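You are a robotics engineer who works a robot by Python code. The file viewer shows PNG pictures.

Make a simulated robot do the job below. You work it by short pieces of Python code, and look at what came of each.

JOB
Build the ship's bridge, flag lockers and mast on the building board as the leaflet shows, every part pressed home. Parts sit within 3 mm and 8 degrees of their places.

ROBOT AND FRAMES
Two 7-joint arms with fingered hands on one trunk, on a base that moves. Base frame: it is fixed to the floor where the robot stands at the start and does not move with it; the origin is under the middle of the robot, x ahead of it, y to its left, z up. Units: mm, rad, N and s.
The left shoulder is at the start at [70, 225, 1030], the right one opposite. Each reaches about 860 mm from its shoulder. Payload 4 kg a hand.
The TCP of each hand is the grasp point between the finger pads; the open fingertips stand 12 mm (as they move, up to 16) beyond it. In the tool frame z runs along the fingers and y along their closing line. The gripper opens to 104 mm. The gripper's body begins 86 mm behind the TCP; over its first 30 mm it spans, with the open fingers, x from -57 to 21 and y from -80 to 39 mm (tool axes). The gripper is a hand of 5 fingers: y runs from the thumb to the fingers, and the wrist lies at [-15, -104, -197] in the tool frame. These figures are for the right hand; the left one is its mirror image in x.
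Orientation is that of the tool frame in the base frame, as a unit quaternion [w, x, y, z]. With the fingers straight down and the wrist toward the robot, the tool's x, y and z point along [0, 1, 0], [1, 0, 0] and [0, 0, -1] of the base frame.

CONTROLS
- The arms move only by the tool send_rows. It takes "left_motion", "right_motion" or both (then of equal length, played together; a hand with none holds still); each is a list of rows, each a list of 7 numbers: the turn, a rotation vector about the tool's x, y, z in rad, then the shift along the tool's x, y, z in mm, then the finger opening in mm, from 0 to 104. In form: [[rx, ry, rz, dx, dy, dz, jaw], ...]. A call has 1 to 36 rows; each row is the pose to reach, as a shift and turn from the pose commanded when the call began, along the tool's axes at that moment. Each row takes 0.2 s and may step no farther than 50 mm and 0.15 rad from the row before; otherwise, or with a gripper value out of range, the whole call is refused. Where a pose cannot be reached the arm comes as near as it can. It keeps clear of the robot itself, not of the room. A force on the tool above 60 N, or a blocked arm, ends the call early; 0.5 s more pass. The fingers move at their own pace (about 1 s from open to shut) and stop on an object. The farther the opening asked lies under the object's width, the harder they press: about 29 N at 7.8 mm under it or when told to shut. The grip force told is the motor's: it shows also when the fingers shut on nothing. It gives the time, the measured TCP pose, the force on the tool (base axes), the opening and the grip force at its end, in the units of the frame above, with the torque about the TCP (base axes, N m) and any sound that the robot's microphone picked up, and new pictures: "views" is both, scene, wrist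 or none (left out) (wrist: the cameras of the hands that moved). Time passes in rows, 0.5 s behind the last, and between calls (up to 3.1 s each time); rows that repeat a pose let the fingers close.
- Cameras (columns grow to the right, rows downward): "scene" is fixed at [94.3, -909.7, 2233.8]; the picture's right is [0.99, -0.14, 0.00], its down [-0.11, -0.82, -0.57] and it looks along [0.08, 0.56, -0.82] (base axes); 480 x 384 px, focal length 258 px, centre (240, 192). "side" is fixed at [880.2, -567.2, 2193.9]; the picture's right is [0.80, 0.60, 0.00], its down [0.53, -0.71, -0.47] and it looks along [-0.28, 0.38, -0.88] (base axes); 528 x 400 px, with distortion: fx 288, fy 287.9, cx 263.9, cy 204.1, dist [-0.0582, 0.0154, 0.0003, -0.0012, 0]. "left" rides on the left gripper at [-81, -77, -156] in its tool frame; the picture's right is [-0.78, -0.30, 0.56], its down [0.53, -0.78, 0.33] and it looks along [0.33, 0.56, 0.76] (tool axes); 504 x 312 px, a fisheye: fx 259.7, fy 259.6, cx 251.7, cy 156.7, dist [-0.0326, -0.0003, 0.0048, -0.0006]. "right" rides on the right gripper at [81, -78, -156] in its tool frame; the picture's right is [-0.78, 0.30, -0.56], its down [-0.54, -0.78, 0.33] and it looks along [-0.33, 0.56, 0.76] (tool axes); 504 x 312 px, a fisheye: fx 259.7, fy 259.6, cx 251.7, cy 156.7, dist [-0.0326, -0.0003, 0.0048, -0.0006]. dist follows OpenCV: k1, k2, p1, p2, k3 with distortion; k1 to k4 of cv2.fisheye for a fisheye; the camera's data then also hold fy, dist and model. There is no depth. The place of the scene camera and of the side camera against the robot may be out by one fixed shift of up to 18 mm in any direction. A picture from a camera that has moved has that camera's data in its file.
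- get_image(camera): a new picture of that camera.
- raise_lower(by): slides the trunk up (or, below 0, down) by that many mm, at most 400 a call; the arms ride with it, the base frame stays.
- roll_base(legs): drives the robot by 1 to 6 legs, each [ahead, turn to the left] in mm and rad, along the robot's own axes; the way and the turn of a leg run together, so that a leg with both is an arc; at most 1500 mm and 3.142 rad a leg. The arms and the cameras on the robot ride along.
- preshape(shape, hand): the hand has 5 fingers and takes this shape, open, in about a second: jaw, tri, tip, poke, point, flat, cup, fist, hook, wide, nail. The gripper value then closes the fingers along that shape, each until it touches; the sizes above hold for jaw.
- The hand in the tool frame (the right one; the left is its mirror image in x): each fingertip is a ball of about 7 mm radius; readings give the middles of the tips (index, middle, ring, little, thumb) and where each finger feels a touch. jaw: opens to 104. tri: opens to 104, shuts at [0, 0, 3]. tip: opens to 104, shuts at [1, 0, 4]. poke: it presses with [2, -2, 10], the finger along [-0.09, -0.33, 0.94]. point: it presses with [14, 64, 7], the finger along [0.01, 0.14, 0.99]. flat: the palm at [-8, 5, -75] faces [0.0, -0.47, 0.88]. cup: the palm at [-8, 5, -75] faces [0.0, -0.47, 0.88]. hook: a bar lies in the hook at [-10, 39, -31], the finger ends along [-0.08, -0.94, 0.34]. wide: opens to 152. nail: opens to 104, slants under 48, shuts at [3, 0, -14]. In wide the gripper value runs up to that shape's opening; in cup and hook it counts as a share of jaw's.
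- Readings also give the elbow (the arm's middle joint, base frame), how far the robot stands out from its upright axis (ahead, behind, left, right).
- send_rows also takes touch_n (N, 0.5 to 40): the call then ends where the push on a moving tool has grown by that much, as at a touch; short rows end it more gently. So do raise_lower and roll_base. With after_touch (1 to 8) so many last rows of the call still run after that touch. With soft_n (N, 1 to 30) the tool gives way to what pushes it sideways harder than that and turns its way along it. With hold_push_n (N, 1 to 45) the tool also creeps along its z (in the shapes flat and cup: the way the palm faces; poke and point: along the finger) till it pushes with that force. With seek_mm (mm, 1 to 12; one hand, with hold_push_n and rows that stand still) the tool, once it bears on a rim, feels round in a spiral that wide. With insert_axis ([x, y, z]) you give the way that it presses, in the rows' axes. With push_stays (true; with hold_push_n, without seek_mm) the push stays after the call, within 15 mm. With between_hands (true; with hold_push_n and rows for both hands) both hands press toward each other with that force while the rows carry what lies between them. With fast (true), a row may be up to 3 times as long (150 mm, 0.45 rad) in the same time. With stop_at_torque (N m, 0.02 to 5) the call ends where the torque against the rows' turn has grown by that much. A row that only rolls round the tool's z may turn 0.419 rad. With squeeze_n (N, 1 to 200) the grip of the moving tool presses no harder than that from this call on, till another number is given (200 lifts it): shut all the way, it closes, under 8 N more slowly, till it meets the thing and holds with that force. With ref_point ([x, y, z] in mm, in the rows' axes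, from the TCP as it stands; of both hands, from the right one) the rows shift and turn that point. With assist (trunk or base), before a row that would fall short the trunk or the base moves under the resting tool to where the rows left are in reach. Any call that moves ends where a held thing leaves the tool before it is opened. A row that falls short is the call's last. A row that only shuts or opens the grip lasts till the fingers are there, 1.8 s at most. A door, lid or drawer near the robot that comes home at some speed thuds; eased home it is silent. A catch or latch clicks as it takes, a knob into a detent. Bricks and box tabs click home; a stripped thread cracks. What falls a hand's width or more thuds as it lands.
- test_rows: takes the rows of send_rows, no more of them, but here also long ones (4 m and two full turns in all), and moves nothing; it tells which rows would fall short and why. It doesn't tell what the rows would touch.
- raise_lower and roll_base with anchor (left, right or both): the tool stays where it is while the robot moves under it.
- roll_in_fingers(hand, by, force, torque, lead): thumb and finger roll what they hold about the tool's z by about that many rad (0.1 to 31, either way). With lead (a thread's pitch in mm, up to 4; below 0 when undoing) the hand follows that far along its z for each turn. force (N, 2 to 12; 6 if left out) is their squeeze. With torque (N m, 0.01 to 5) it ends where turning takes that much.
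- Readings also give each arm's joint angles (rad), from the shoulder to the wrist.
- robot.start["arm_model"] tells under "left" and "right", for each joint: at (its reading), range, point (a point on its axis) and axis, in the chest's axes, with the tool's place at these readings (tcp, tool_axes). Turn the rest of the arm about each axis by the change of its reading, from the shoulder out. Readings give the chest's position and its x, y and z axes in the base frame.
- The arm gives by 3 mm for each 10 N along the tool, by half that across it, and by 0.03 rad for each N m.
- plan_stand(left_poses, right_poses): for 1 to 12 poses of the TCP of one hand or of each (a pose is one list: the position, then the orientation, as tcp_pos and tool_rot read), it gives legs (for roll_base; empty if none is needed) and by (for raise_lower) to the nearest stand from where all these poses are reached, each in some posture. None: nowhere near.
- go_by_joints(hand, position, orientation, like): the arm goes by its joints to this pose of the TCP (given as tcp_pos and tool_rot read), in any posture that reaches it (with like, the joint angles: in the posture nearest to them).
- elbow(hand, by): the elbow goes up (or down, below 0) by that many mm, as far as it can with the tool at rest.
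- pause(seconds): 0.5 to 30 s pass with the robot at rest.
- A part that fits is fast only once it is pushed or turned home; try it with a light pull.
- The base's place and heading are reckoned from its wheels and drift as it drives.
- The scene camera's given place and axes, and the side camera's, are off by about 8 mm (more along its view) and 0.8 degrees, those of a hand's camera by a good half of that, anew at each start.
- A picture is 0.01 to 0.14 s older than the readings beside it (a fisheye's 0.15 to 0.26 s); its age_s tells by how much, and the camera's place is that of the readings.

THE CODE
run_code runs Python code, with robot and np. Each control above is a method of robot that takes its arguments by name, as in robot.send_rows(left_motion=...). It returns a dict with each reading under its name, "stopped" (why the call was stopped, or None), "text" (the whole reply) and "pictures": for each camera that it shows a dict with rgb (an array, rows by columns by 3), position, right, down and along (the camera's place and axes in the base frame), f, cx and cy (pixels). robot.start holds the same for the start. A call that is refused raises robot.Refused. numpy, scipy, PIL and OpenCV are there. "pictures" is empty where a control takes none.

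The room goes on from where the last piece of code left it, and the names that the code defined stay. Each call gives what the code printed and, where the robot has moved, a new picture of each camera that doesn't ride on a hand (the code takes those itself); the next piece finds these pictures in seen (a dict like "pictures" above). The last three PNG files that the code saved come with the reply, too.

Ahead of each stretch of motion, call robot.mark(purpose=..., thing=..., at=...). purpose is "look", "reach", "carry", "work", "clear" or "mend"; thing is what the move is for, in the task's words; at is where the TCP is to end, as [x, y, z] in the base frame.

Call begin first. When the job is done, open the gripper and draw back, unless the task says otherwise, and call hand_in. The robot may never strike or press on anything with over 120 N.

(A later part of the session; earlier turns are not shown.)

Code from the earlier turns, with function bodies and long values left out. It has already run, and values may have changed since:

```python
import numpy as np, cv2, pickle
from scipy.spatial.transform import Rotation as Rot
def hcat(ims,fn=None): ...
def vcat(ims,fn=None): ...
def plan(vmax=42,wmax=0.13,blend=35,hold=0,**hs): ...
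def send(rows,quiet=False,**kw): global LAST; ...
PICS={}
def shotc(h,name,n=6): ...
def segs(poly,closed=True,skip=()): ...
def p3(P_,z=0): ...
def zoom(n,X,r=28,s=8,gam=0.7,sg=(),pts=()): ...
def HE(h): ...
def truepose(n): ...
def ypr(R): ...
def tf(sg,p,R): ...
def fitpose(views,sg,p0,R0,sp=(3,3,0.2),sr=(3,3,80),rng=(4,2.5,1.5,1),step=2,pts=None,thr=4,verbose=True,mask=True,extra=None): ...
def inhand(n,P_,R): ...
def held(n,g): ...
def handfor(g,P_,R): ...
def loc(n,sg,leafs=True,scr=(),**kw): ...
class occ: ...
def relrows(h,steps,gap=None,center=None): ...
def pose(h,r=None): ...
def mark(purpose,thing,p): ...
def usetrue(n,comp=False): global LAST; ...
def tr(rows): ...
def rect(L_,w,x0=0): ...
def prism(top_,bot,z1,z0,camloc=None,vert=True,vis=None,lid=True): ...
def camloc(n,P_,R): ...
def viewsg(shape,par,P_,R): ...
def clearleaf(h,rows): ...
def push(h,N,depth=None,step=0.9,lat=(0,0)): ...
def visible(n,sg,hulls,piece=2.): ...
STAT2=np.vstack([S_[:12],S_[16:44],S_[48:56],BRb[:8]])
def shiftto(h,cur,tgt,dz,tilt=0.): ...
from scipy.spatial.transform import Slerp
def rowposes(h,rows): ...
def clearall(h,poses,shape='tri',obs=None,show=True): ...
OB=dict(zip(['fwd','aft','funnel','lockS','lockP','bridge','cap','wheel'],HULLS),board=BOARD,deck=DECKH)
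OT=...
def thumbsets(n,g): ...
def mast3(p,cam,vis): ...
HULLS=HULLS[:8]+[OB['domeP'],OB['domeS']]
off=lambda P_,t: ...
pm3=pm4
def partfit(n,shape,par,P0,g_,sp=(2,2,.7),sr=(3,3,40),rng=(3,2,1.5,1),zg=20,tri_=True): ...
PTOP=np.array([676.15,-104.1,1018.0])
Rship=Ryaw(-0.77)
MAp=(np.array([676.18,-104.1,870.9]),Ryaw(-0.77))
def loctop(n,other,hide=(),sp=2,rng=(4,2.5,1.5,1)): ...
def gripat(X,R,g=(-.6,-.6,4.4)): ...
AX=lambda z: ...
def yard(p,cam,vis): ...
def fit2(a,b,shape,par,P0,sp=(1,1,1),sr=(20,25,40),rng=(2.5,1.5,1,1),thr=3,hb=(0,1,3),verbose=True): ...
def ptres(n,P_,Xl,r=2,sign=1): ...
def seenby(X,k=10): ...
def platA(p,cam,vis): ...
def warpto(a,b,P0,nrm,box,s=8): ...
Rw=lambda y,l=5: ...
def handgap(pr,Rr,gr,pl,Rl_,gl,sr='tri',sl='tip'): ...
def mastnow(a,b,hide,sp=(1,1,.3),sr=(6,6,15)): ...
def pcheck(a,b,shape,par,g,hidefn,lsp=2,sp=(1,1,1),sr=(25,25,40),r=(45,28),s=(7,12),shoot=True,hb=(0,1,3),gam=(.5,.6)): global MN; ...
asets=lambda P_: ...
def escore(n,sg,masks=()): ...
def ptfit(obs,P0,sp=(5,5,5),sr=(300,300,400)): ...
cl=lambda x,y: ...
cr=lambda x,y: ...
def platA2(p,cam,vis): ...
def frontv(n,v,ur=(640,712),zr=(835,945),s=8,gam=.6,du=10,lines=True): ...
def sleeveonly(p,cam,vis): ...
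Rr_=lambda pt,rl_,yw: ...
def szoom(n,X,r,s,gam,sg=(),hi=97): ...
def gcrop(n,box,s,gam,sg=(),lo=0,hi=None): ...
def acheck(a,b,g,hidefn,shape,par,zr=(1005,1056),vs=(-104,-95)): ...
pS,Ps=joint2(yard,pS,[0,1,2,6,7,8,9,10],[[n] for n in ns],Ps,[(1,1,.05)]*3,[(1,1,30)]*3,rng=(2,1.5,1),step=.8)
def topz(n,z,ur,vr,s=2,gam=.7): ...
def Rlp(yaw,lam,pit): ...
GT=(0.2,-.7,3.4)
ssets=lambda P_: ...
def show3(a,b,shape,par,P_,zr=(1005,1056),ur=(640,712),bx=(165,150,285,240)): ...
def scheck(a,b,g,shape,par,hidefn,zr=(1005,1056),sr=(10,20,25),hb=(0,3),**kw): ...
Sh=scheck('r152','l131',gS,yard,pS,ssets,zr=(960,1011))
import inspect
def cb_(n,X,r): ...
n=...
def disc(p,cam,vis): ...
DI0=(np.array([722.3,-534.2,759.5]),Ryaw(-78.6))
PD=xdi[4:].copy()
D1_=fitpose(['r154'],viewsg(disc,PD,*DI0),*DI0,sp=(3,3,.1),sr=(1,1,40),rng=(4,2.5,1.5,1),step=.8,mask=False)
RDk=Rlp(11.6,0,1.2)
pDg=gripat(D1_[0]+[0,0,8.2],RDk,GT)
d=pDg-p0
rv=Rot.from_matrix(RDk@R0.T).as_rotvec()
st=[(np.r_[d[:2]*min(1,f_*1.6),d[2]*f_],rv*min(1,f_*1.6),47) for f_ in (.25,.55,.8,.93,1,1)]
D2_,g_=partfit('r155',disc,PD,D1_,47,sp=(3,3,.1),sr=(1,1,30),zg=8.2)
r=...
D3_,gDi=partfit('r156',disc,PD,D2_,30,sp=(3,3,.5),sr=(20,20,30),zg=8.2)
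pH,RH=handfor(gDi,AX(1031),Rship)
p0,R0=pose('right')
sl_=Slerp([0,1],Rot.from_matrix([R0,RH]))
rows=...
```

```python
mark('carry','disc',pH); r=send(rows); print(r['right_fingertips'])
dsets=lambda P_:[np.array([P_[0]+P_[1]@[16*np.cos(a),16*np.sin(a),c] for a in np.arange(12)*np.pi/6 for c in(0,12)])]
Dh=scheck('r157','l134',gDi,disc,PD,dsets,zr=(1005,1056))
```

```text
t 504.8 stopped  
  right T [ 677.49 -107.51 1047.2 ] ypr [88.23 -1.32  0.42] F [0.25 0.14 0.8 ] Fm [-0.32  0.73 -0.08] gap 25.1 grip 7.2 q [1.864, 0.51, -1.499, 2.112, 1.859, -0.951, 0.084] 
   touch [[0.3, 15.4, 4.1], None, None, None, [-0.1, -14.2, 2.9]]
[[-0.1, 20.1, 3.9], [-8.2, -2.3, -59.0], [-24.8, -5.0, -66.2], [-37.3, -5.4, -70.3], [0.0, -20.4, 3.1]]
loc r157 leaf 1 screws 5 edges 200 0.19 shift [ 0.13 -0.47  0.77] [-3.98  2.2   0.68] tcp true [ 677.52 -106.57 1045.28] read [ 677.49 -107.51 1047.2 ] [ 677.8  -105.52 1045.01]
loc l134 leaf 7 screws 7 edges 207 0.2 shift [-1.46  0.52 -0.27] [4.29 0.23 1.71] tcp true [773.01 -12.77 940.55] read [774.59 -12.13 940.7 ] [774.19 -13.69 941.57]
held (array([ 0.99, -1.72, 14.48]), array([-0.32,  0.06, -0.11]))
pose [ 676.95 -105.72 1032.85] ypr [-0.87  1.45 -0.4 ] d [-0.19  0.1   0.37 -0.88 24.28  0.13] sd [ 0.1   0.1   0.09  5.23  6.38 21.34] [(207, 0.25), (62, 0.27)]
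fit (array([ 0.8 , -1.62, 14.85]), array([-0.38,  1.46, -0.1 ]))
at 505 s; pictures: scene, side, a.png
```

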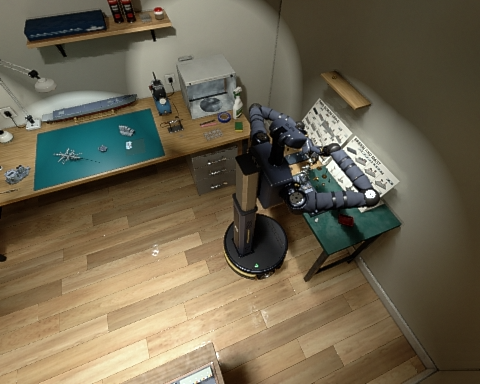

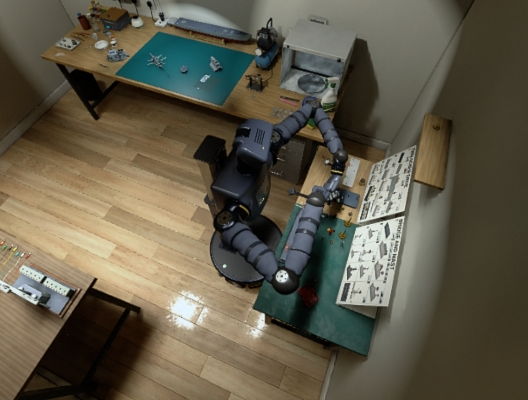

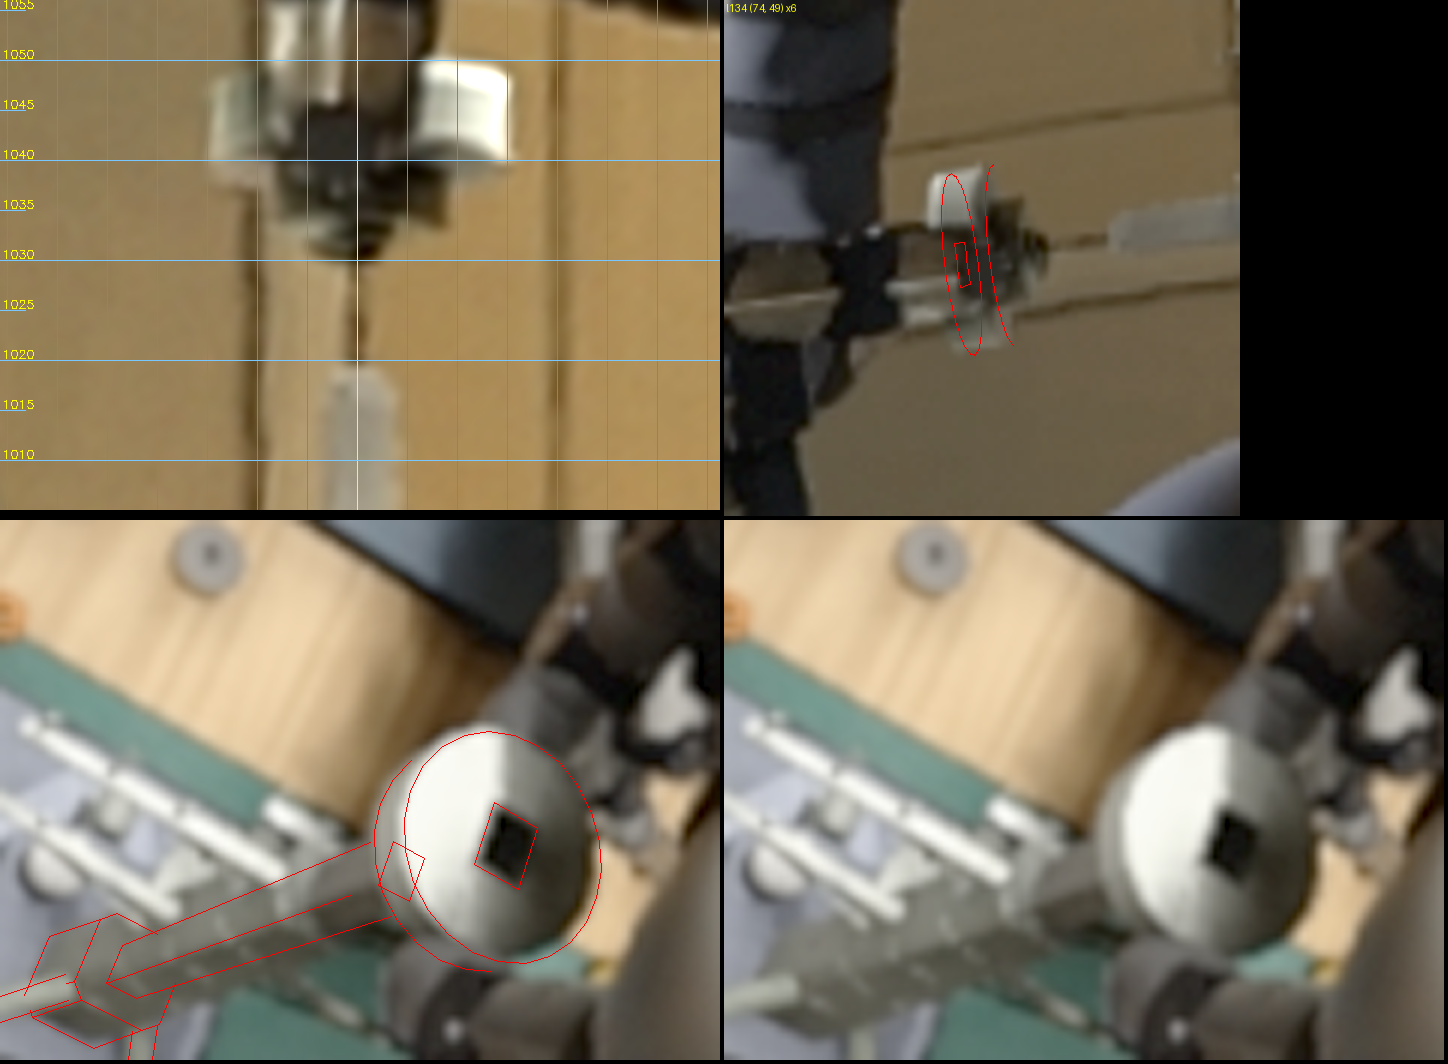

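```python
def disc2(p,cam,vis):
    r_,hb_,H_,rh=p[:4]
    c=np.array(cam if vis is None else vis,float); a0=np.arctan2(c[1],c[0]); da=np.arccos(r_/np.hypot(c[0],c[1]))
    arc_=lambda r,z,a,b,n:[(np.array([r*np.cos(s),r*np.sin(s),z]),np.array([r*np.cos(t),r*np.sin(t),z])) for s,t in zip(np.linspace(a,b,n+1)[:-1],np.linspace(a,b,n+1)[1:])]
    if c[2]>H_:
        out=arc_(r_,H_,0,2*np.pi,32)+arc_(r_,H_-hb_,a0-da*.85,a0+da*.85,12)+segs(p3(rect(9.2,7.2),H_))
    else:
        out=[]
        for s in(-1,1):
            out+=arc_(r_,H_,a0+s*.6,a0+s*da*.9,3)+arc_(r_,H_-hb_,a0+s*.6,a0+s*da*.8,3)+arc_(r_,H_-hb_,a0+s*1.9,a0+s*2.3,2)
            e=np.array([r_*np.cos(a0+s*da),r_*np.sin(a0+s*da),0]); out.append((e+[0,0,H_-hb_],e+[0,0,H_]))
    return out,c
PD2=np.array([15.3,7.8,12.5,8.7])
Dh2=fit2('r157','l134',disc2,PD2,(Dh[0]+[-.6,0,1.2],Dh[1]),sp=(2,2,2),sr=(30,40,30),rng=(2.5,1.5,1,1),hb=(0,3))
print(off(Dh2,(PTOP,Rship)))
show3('r157','l134',disc2,PD2,Dh2)
vcat([hcat([frontv('l134',-104,(652,700),(1012,1056),18,.8,5,0),gcrop('l134',(95,65,140,115),16,.7,tf(viewsg(disc2,PD2,*Dh2)('l134'),*Dh2))])],'b.png')
```

```text
pose [ 675.97 -106.26 1033.7 ] ypr [-3.84  2.78  0.27] d [ -0.38  -0.54  -0.35  12.65  22.67 -52.25] sd [ 0.12  0.2   0.17 10.57  7.75 22.59] [(187, 0.34), (40, 0.45)]
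(array([-0.18, -2.16, 15.7 ]), array([ 0.39,  2.76, -3.08]))
at 505 s; pictures: a.png, b.png
```

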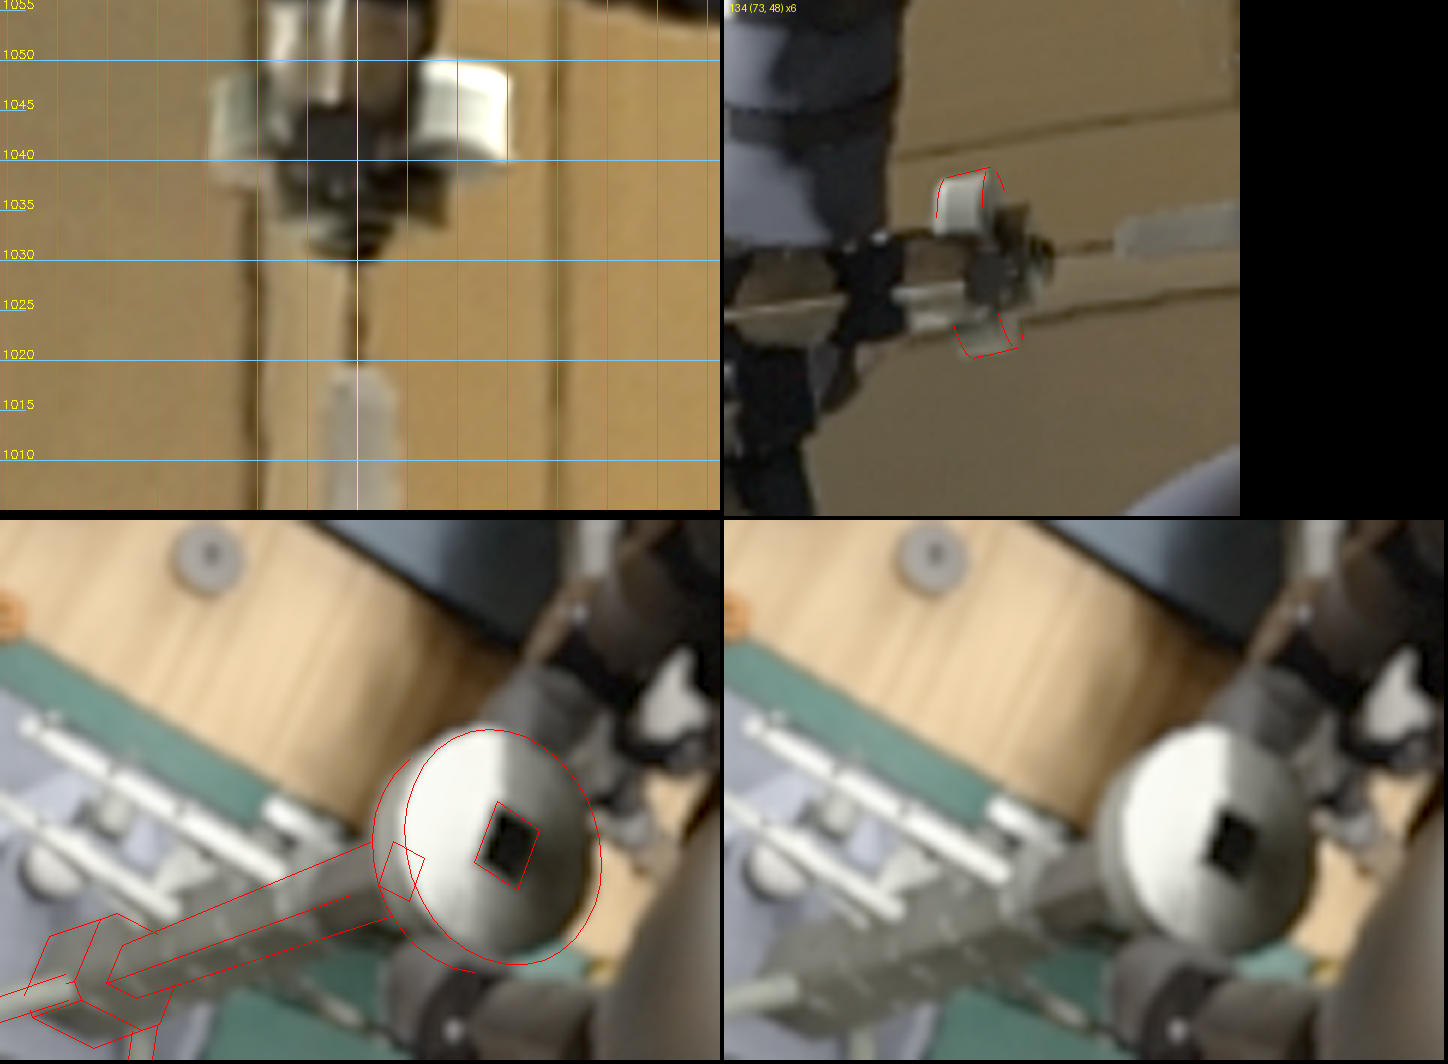

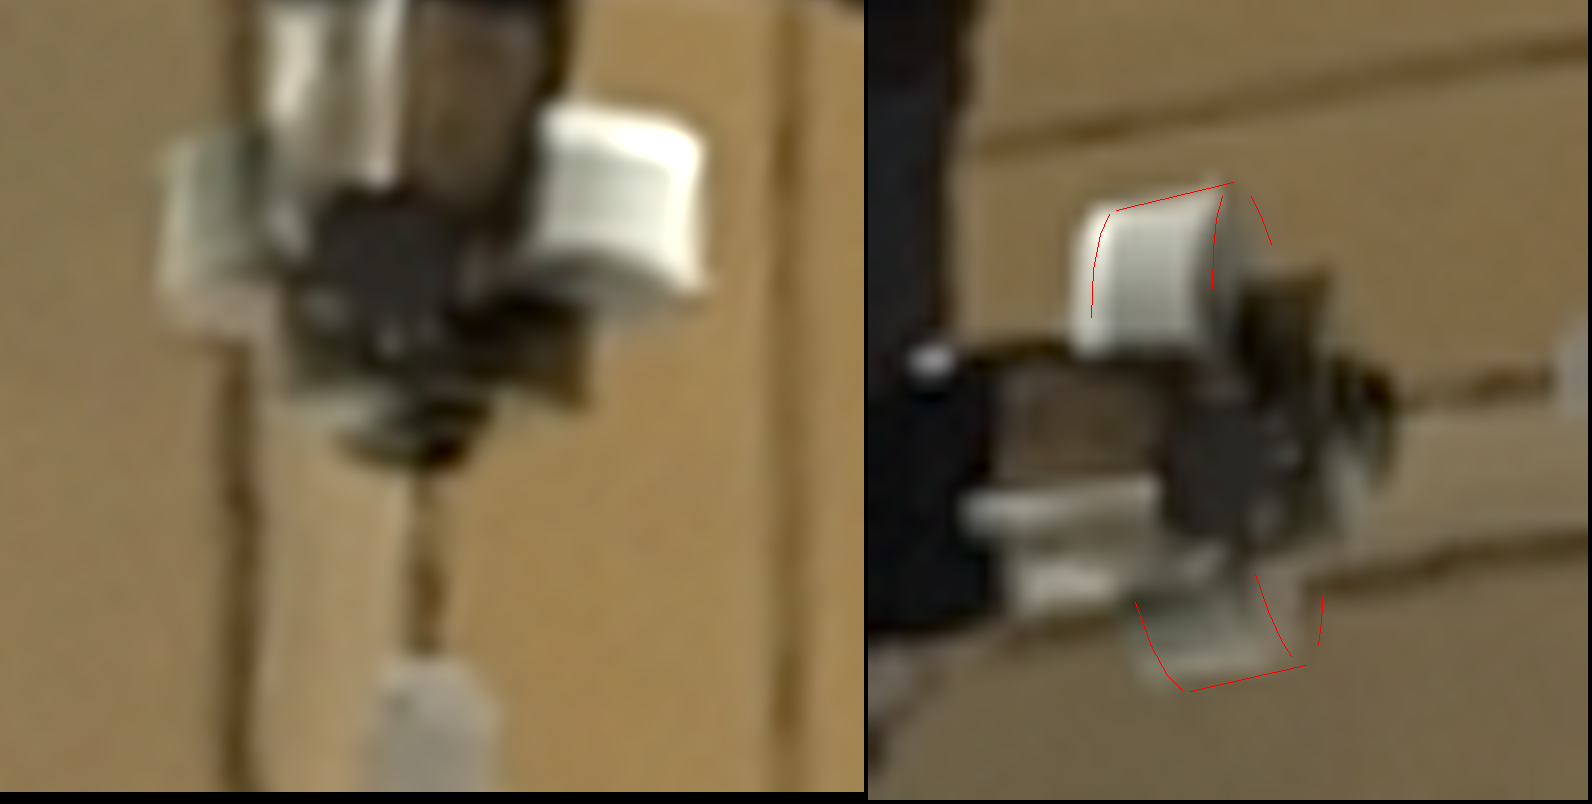

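```python
print(pS,pm3,MAp,PTOP,Sh)
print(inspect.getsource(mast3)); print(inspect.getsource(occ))
n='r157'
postsg=lambda n:tf(np.array(prism(rect(9,7),rect(9,7),1017,996,camloc(n,AX(0)*[1,1,0],Rship),lid=False)[0]),AX(1007)*[1,1,0],Rship)
sg_=np.vstack([postsg(n),tf(viewsg(yard,pS,AX(977.4),Rship)(n),AX(977.4),Rship),tf(viewsg(disc2,PD2,*Dh2)(n),*Dh2)])
vcat([zoom(n,AX(1010),r=36,s=14,gam=.6,sg=sg_),zoom(n,AX(1010),r=36,s=14,gam=.6)][:1],'a.png')
vcat([zoom(n,AX(1010),r=36,s=14,gam=.6)],'b.png')
```

```text
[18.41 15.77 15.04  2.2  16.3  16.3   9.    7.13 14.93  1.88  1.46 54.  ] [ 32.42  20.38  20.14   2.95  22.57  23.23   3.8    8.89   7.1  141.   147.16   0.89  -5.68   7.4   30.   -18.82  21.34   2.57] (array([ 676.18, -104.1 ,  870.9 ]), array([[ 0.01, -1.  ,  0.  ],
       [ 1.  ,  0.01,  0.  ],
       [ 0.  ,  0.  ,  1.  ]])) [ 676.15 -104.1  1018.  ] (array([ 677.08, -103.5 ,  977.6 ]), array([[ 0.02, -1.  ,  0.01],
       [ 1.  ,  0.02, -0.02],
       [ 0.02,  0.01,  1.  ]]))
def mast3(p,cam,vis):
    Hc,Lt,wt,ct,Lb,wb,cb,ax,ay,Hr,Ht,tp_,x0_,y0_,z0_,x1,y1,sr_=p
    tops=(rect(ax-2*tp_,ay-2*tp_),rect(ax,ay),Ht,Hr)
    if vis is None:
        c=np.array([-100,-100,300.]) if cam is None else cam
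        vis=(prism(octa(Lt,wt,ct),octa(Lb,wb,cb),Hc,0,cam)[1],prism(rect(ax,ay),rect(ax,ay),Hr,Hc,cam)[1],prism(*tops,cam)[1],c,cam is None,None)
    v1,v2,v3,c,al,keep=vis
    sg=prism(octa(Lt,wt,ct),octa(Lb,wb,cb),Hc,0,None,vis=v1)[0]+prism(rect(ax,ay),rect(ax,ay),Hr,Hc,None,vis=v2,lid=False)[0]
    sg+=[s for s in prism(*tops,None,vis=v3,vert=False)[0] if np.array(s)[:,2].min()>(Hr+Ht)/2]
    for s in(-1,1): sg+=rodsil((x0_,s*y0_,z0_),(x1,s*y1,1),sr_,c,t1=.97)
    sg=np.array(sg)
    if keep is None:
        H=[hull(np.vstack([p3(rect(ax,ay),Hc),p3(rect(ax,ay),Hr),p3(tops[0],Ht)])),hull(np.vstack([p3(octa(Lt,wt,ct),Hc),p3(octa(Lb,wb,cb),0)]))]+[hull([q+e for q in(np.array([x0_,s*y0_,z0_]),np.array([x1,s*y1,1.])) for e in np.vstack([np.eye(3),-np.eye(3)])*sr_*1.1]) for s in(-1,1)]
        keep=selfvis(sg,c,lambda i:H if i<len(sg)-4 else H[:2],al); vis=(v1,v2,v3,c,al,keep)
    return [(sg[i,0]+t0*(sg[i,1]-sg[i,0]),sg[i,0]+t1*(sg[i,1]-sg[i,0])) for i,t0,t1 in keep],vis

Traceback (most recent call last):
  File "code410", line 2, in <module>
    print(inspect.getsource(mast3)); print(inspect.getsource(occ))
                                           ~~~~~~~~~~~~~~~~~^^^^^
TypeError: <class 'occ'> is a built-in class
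at 505 s; pictures: none, as the robot has not moved
```

```python
n='r157'
postsg=lambda n:tf(np.array(prism(rect(8.9,7.1),rect(8.9,7.1),1012,996,camloc(n,AX(1007)*[1,1,0],Rship),lid=False)[0]),AX(1007)*[1,1,0],Rship)
sg_=np.vstack([postsg(n),tf(viewsg(yard,pS,AX(977.4),Rship)(n),AX(977.4),Rship),tf(viewsg(disc2,PD2,*Dh2)(n),*Dh2)])
vcat([hcat([zoom(n,AX(1010),r=36,s=12,gam=.6,sg=sg_),zoom(n,AX(1010),r=36,s=12,gam=.6)])],'a.png')
```

```text
at 505 s; pictures: a.png
```

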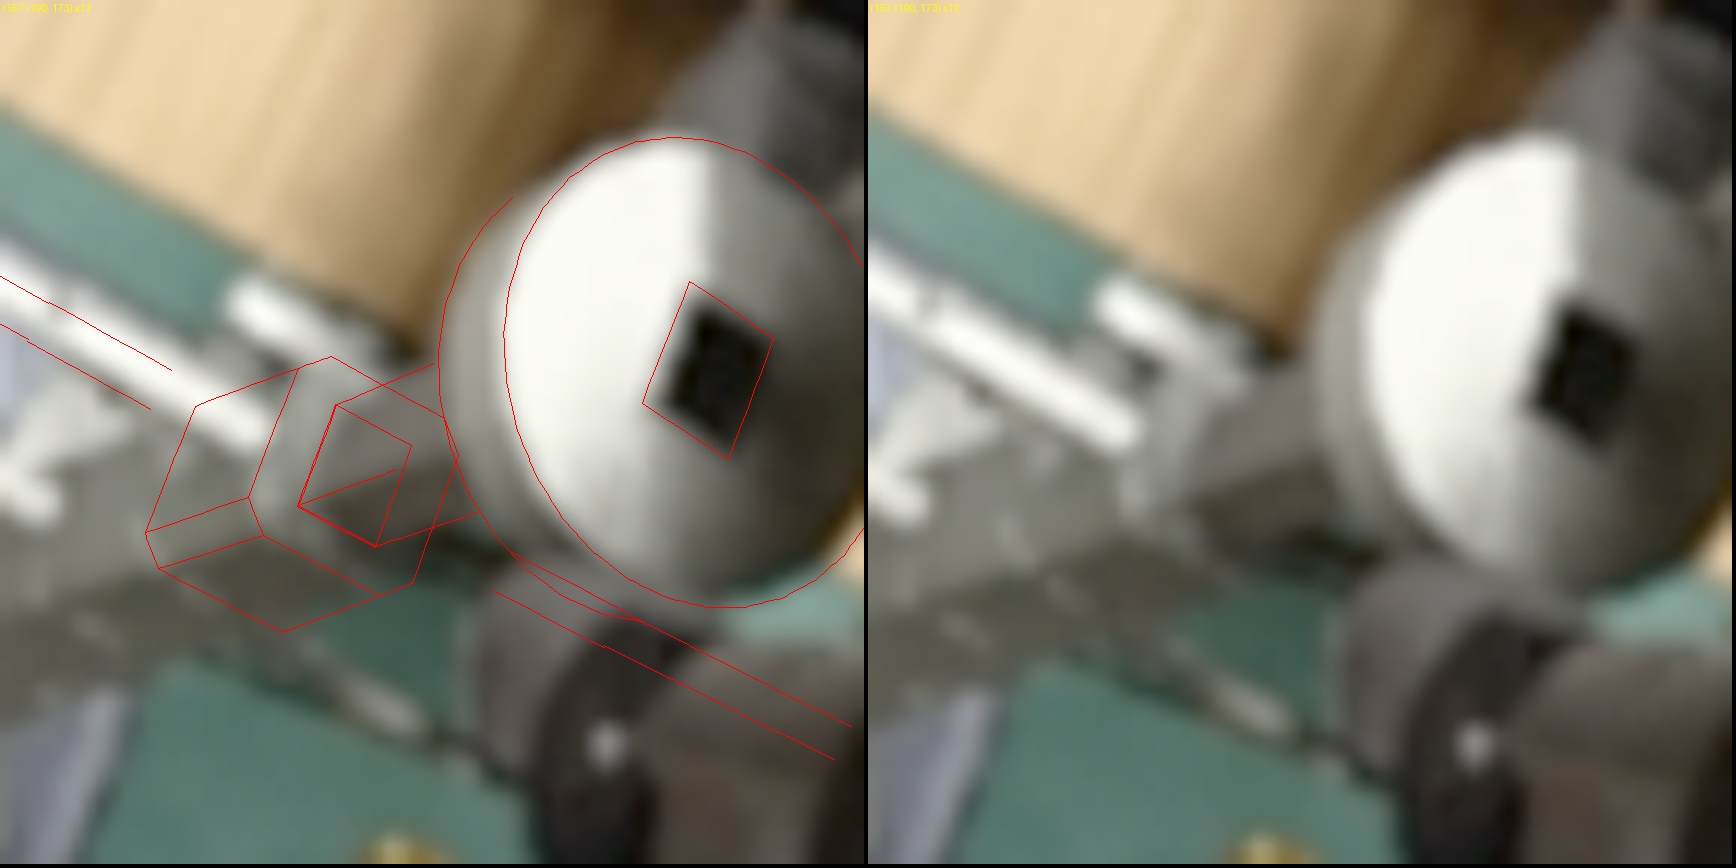

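```python
print(PICS['r157']['position'],PICS['l134']['position'])
for zt in (1044,1045,1046,1047,1048):
    with occ('r157',*thumbsets('r157',25)): P_=fitpose(['r157'],viewsg(disc2,PD2,*Dh2),np.r_[Dh[0][:2]+np.array([.5,-.5])*(zt-1044.6),zt-12.5],Dh2[1],sp=(2,2,.01),sr=(20,20,30),rng=(2.5,1.5,1,1),step=.8,mask=False,thr=3,verbose=False)
    print(zt,off(P_,(PTOP,Rship)),'top centre',P_[0]+P_[1][:,2]*12.5-PTOP)
P_=fitpose(['l134'],viewsg(disc2,PD2,*Dh2),*Dh2,sp=(2,.01,2),sr=(10,40,1),rng=(1.5,1,1),step=.8,mask=False,thr=3)
print(off(P_,(PTOP,Rship)),'top centre',P_[0]+P_[1][:,2]*12.5-PTOP)
print('tips',[ (PICS['r157']['tips'][i]) for i in (0,4)], truepose('r157')[0]+truepose('r157')[1]@[0,.7,3.5]-PTOP)
```

```text
[ 592.87 -186.1  1207.04] [677.45 155.18 992.92]
1044 (array([ 1.07, -1.43, 13.5 ]), array([-0.83,  1.79, -2.41])) top centre [ 1.47 -1.25 25.99]
1045 (array([ 0.53, -1.95, 14.5 ]), array([-0.96,  2.18, -1.98])) top centre [ 1.01 -1.75 26.99]
1046 (array([ 0.07, -2.5 , 15.5 ]), array([-1.05,  2.1 ,  0.4 ])) top centre [ 0.52 -2.27 27.99]
1047 (array([ 1.28, -2.51, 16.5 ]), array([ 1.73, -0.77, -3.69])) top centre [ 1.1  -2.88 28.99]
1048 (array([ 2.56, -3.99, 17.5 ]), array([-1.42,  3.86, -3.59])) top centre [ 3.41 -3.71 29.97]
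pose [ 676.53 -106.26 1034.57] ypr [-3.84  1.59  0.46] d [  0.56  -0.     0.87   1.78 -20.82  -0.  ] sd [ 0.15  0.01  0.12  8.63 10.71  1.  ] [(44, 0.19)]
(array([ 0.38, -2.16, 16.57]), array([ 0.52,  1.57, -3.07])) top centre [ 0.72 -2.28 29.07]
tips [array([-0.1, 20.1,  3.9]), array([  0. , -20.4,   3.1])] [ 1.36 -1.7  23.8 ]
at 505 s; pictures: none, as the robot has not moved
```

```python
cur=(PTOP+[0.15,-2.35,16.0],Rot.from_rotvec(np.radians([-.3,1.8,-.4])).as_matrix()@Rship)
usetrue('r157'); gDi2=inhand('r157',*cur)
mark('carry','disc',handfor(gDi2,PTOP+[0,0,3.5],Rship)[0])
r=shiftto('right',cur,(PTOP,Rship),3.5,tilt=1)
def dcheck(a,b,g):
    shotc('right',a,4); shotc('left',b,4)
    loctop(a,b,dsets(held(a,g)),2,(3,2,1.5,1)); loctop(b,a,dsets(held(a,g)),2,(3,2,1.5,1))
    H_=held(a,g); print('held',off(H_,(PTOP,Rship)))
    Pl_=fitpose([b],viewsg(disc2,PD2,*H_),*H_,sp=(2,.01,2),sr=(10,30,1),rng=(2,1.5,1,1),step=.8,mask=False,thr=3,verbose=False); print('left',off(Pl_,(PTOP,Rship)))
    with occ(a,*thumbsets(a,25)): Pr_=fitpose([a],viewsg(disc2,PD2,*Pl_),*Pl_,sp=(2,2,.01),sr=(15,15,20),rng=(2.5,1.5,1,1),step=.8,mask=False,thr=3,verbose=False)
    print('right at that height',off(Pr_,(PTOP,Rship)))
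    sg_=np.vstack([postsg(a),tf(viewsg(disc2,PD2,*Pr_)(a),*Pr_)]); z_=H_[0][2]
    vcat([hcat([frontv(b,-104,(648,704),(z_-22,z_+24),14,.8,5,1),zoom(a,AX(z_),r=33,s=10,gam=.6,sg=sg_)])],'a.png'); return Pl_,Pr_
Pl_,Pr_=dcheck('r158','l135',gDi2)
```

```text
true r157 [ 677.52 -106.57 1045.28] [88.32 -1.16  0.57]
shift [ -0.15   2.35 -12.5 ] turn [ 0.3 -1.8  0.4]
t 506.1 stopped  
  right T [ 676.81 -105.04 1032.5 ] ypr [88.84 -1.94 -1.16] F [ 0.42 -0.74  0.5 ] Fm [ 0.04  0.14 -0.06] gap 25.1 grip 6.6 q [1.85, 0.506, -1.524, 2.142, 1.789, -0.916, 0.108] 
   touch [[-0.3, 14.8, 3.5], None, None, None, [-0.5, -13.9, 2.9]]
loc r158 leaf 1 screws 5 edges 202 0.18 shift [-0.06  0.57 -1.06] [-2.66  1.71 -1.58] tcp true [ 676.47 -102.93 1032.27] read [ 676.81 -105.04 1032.5 ] [ 676.67 -102.94 1033.7 ]
loc l135 leaf 6 screws 7 edges 207 0.21 shift [-1.9   0.14 -0.3 ] [ 4.69 -0.5   2.17] tcp true [772.76 -13.05 940.56] read [774.59 -12.13 940.8 ] [774.26 -13.67 941.61]
held (array([-0.59,  1.4 ,  2.96]), array([0.31, 0.21, 0.04]))
left (array([-0.97,  1.4 ,  2.96]), array([ 0.91, -0.37,  0.04]))
right at that height (array([-0.79,  1.11,  2.96]), array([-0.08,  0.23,  0.04]))
at 506 s; pictures: scene, side, a.png
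```

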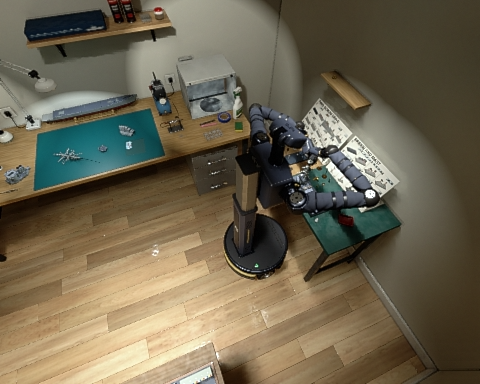

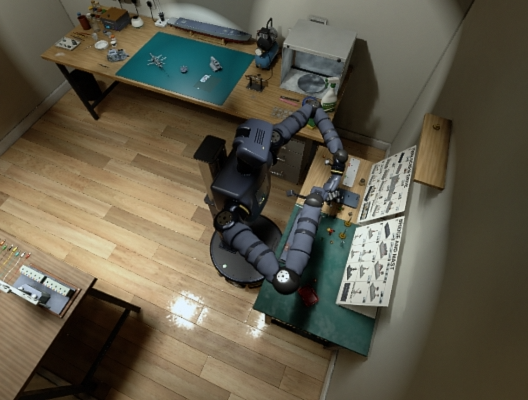

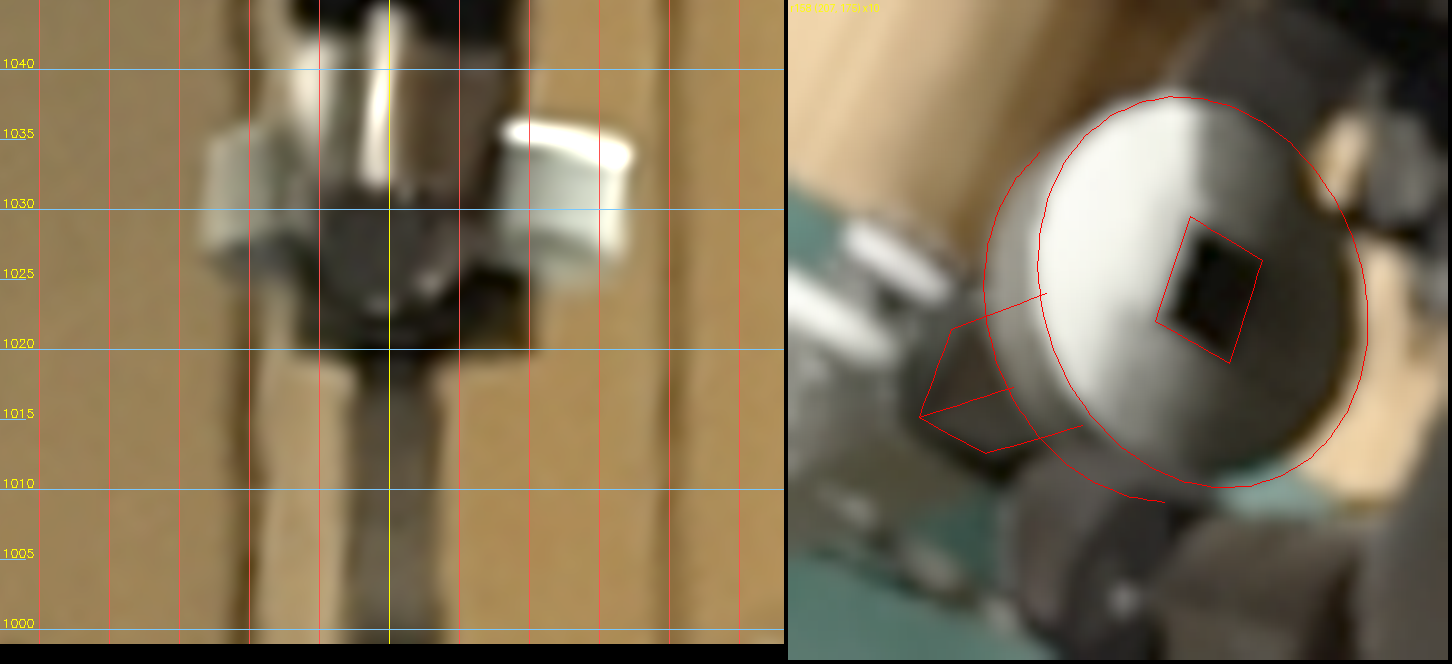

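```python
usetrue('r158')
mark('carry','disc',pose('right')[0]+[1.3,-.9,-.8])
r=send(relrows('right',[([1.3,-.9,-.4],None),([1.3,-.9,-.8],None),([1.3,-.9,-.8],None)]))
Pl_,Pr_=dcheck('r159','l136',gDi2)
print(PICS['r159']['tcpc']-PICS['r158']['tcpc'])
```

```text
true r158 [ 676.47 -102.93 1032.27] [88.79 -1.82 -1.01]
t 506.8 stopped  
  right T [ 677.27 -103.72 1031.2 ] ypr [88.84 -1.85 -0.92] F [ 0.6  -0.47 -0.9 ] Fm  gap 25.1 grip 6.9 q [1.845, 0.506, -1.525, 2.138, 1.787, -0.916, 0.103] 
   touch [[-0.5, 15.2, 5.1], None, None, None, [0.0, -14.2, 2.5]]
loc r159 leaf 1 screws 5 edges 204 0.18 shift [-1.6   0.48  0.74] [-3.82  1.2  -1.57] tcp true [ 677.48 -103.24 1030.76] read [ 677.27 -103.72 1031.2 ] [ 679.14 -102.98 1030.45]
loc l136 leaf 6 screws 7 edges 209 0.2 shift [-2.05  0.32 -0.21] [ 4.67 -0.68  1.99] tcp true [772.69 -12.9  940.65] read [774.69 -12.16 940.7 ] [774.36 -13.67 941.59]
held (array([0.43, 1.1 , 1.45]), array([0.32, 0.22, 0.  ]))
left (array([0.06, 1.1 , 1.66]), array([0.45, 0.53, 0.  ]))
right at that height (array([0.03, 0.53, 1.66]), array([-0.46,  0.69, -0.09]))
[ 2.47 -0.04 -3.25]
at 507 s; pictures: scene, side, a.png
```

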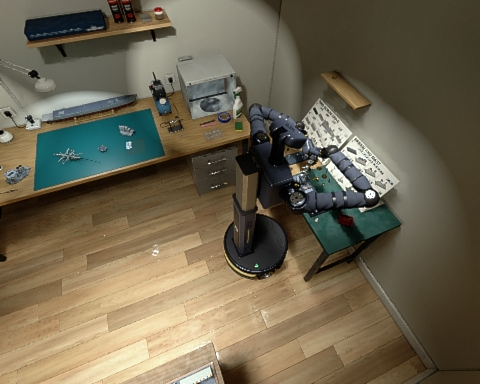

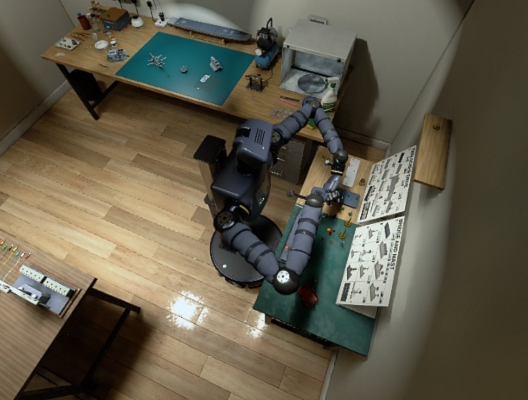

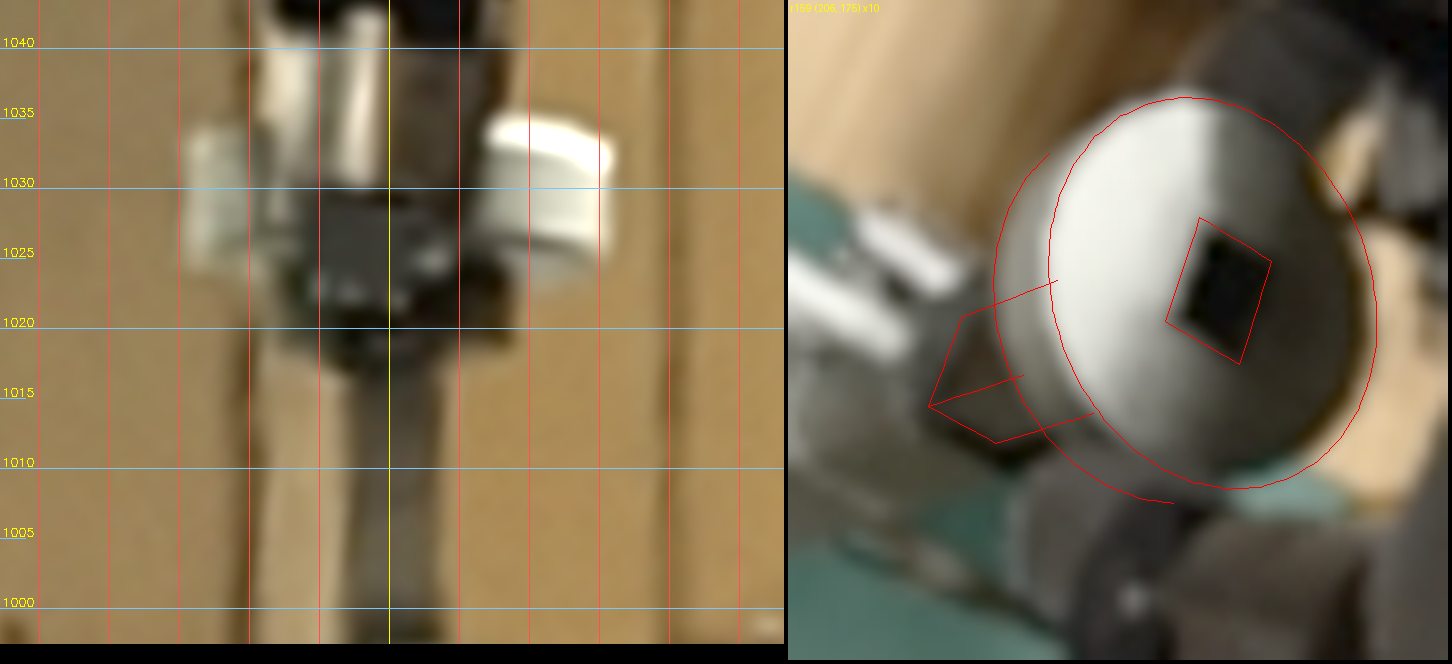

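```python
usetrue('r159')
mark('carry','disc',pose('right')[0]+[.15,-.55,-24])
zs=[.6]+list(np.arange(1.8,20.1,1.8))
r=send(relrows('right',[([.15,-.55,-z],None) for z in zs]),touch_n=1.6)
Pl_,Pr_=dcheck('r160','l137',gDi2)
```

```text
true r159 [ 677.48 -103.24 1030.76] [88.76 -1.82 -1.  ]
t 509.6 stopped  
  right T [ 678.08 -104.56 1011.  ] ypr [88.95 -1.83 -1.04] F [-0.3   0.81 -0.6 ] Fm  gap 25.1 grip 6.9 q [1.812, 0.508, -1.557, 2.157, 1.726, -0.89, 0.115] 
   touch [[-0.1, 15.2, 4.2], None, None, None, [1.4, -14.8, 2.7]]
loc r160 leaf 0 screws 5 edges 215 0.21 shift [0.26 0.45 1.02] [-2.13  1.58 -0.83] tcp true [ 678.81 -103.9  1010.86] read [ 678.08 -104.56 1011.  ] [ 678.74 -103.93 1010.14]
loc l137 leaf 6 screws 8 edges 195 0.18 shift [-1.42  0.56 -0.31] [3.83 0.87 1.51] tcp true [773.07 -12.73 940.54] read [774.59 -12.13 940.8 ] [774.27 -13.65 941.59]
held (array([  1.76,   0.43, -18.46]), array([0.24, 0.2 , 0.03]))
left (array([  1.06,   0.43, -17.34]), array([0.5 , 0.28, 0.03]))
right at that height (array([ -0.08,  -0.74, -17.34]), array([-1.12,  2.29, -0.12]))
at 510 s; pictures: scene, side, a.png
```

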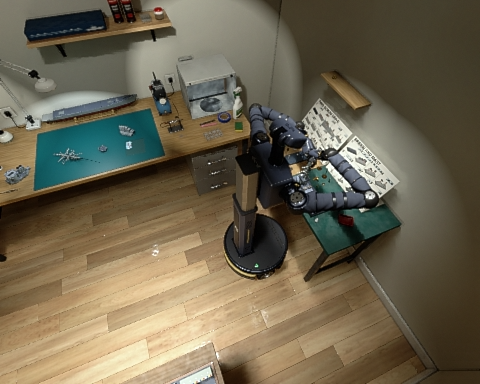

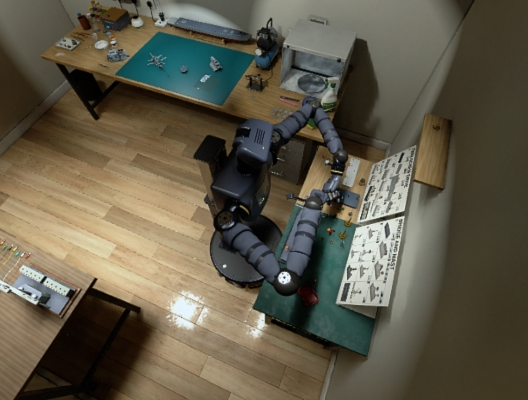

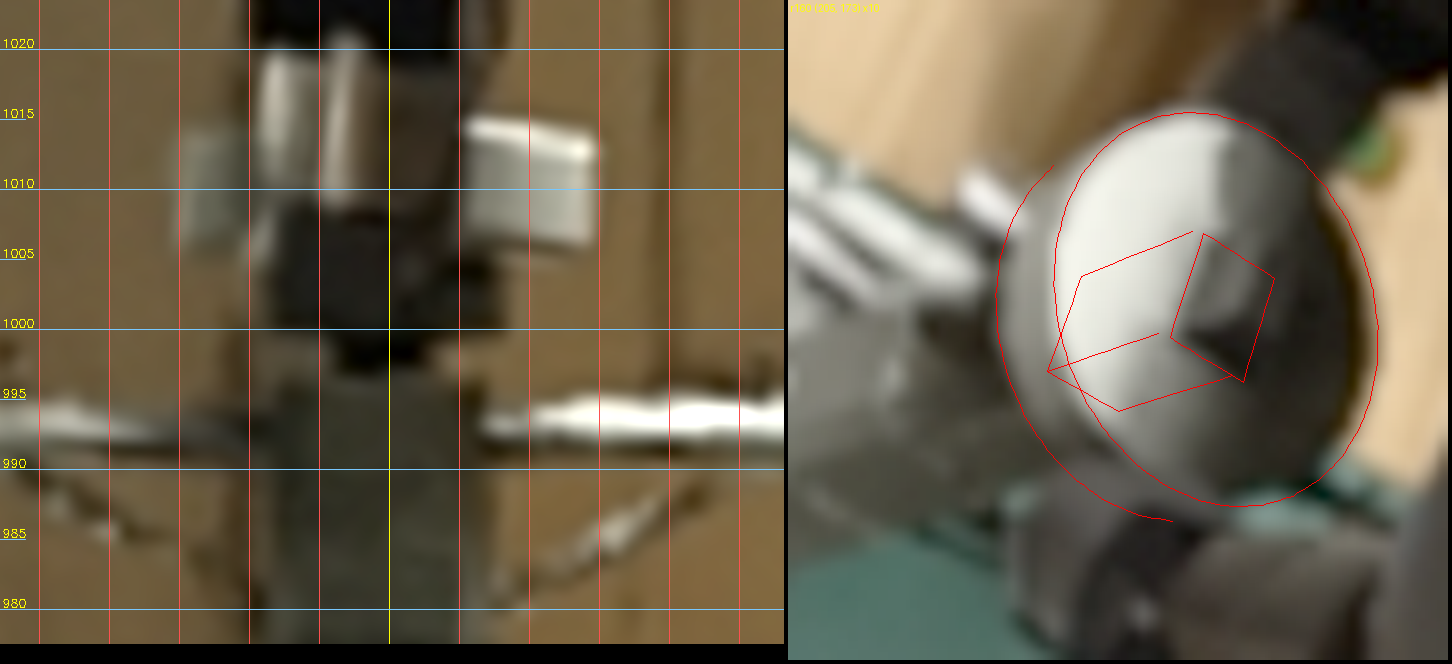

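```python
usetrue('r160')
mark('work','disc',pose('right')[0]+[-.7,.3,-4])
r=push('right',3.6,depth=7.2,step=.8,lat=(-.7,.3))
print([l for l in r['text'].split('\n') if 'heard' in l or 'stopped' in l])
Pl_,Pr_=dcheck('r161','l138',gDi2)
```

```text
true r160 [ 678.81 -103.9  1010.86] [88.78 -1.74 -1.02]
t 511.5 stopped stopped in row 7 (right hand): the force on the tool changed by as much as was asked; the  
  right T [ 677.74 -104.67 1008.2 ] ypr [88.84 -1.84 -1.03] F [-0.46 -0.18  2.1 ] Fm  gap 25.1 grip 7.6 q [1.806, 0.508, -1.56, 2.159, 1.717, -0.887, 0.12] 
   touch [[0.4, 14.5, 4.3], None, None, None, [0.2, -13.7, 3.7]]
moved [-1.07 -0.78 -2.66]
["stopped in row 7 (right hand): the force on the tool changed by as much as was asked; the commanded pose now lies on the row's line, as far along as the tool got"]
loc r161 leaf 1 screws 4 edges 219 0.21 shift [-0.32 -0.24 -0.41] [-2.66  1.44 -1.53] tcp true [ 678.02 -103.69 1008.04] read [ 677.74 -104.67 1008.2 ] [ 678.44 -102.9  1008.8 ]
loc l138 leaf 6 screws 8 edges 196 0.18 shift [-1.38  0.4  -0.26] [4.5 0.8 1.4] tcp true [772.97 -12.93 940.48] read [774.57 -12.23 940.7 ] [774.14 -13.72 941.57]
held (array([  0.96,   0.66, -21.27]), array([0.36, 0.24, 0.05]))
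left (array([  0.79,   0.66, -20.38]), array([0.44, 0.97, 0.05]))
right at that height (array([ -0.25,   0.02, -20.38]), array([-0.48,  2.48,  0.04]))
at 512 s; pictures: scene, side, a.png
```

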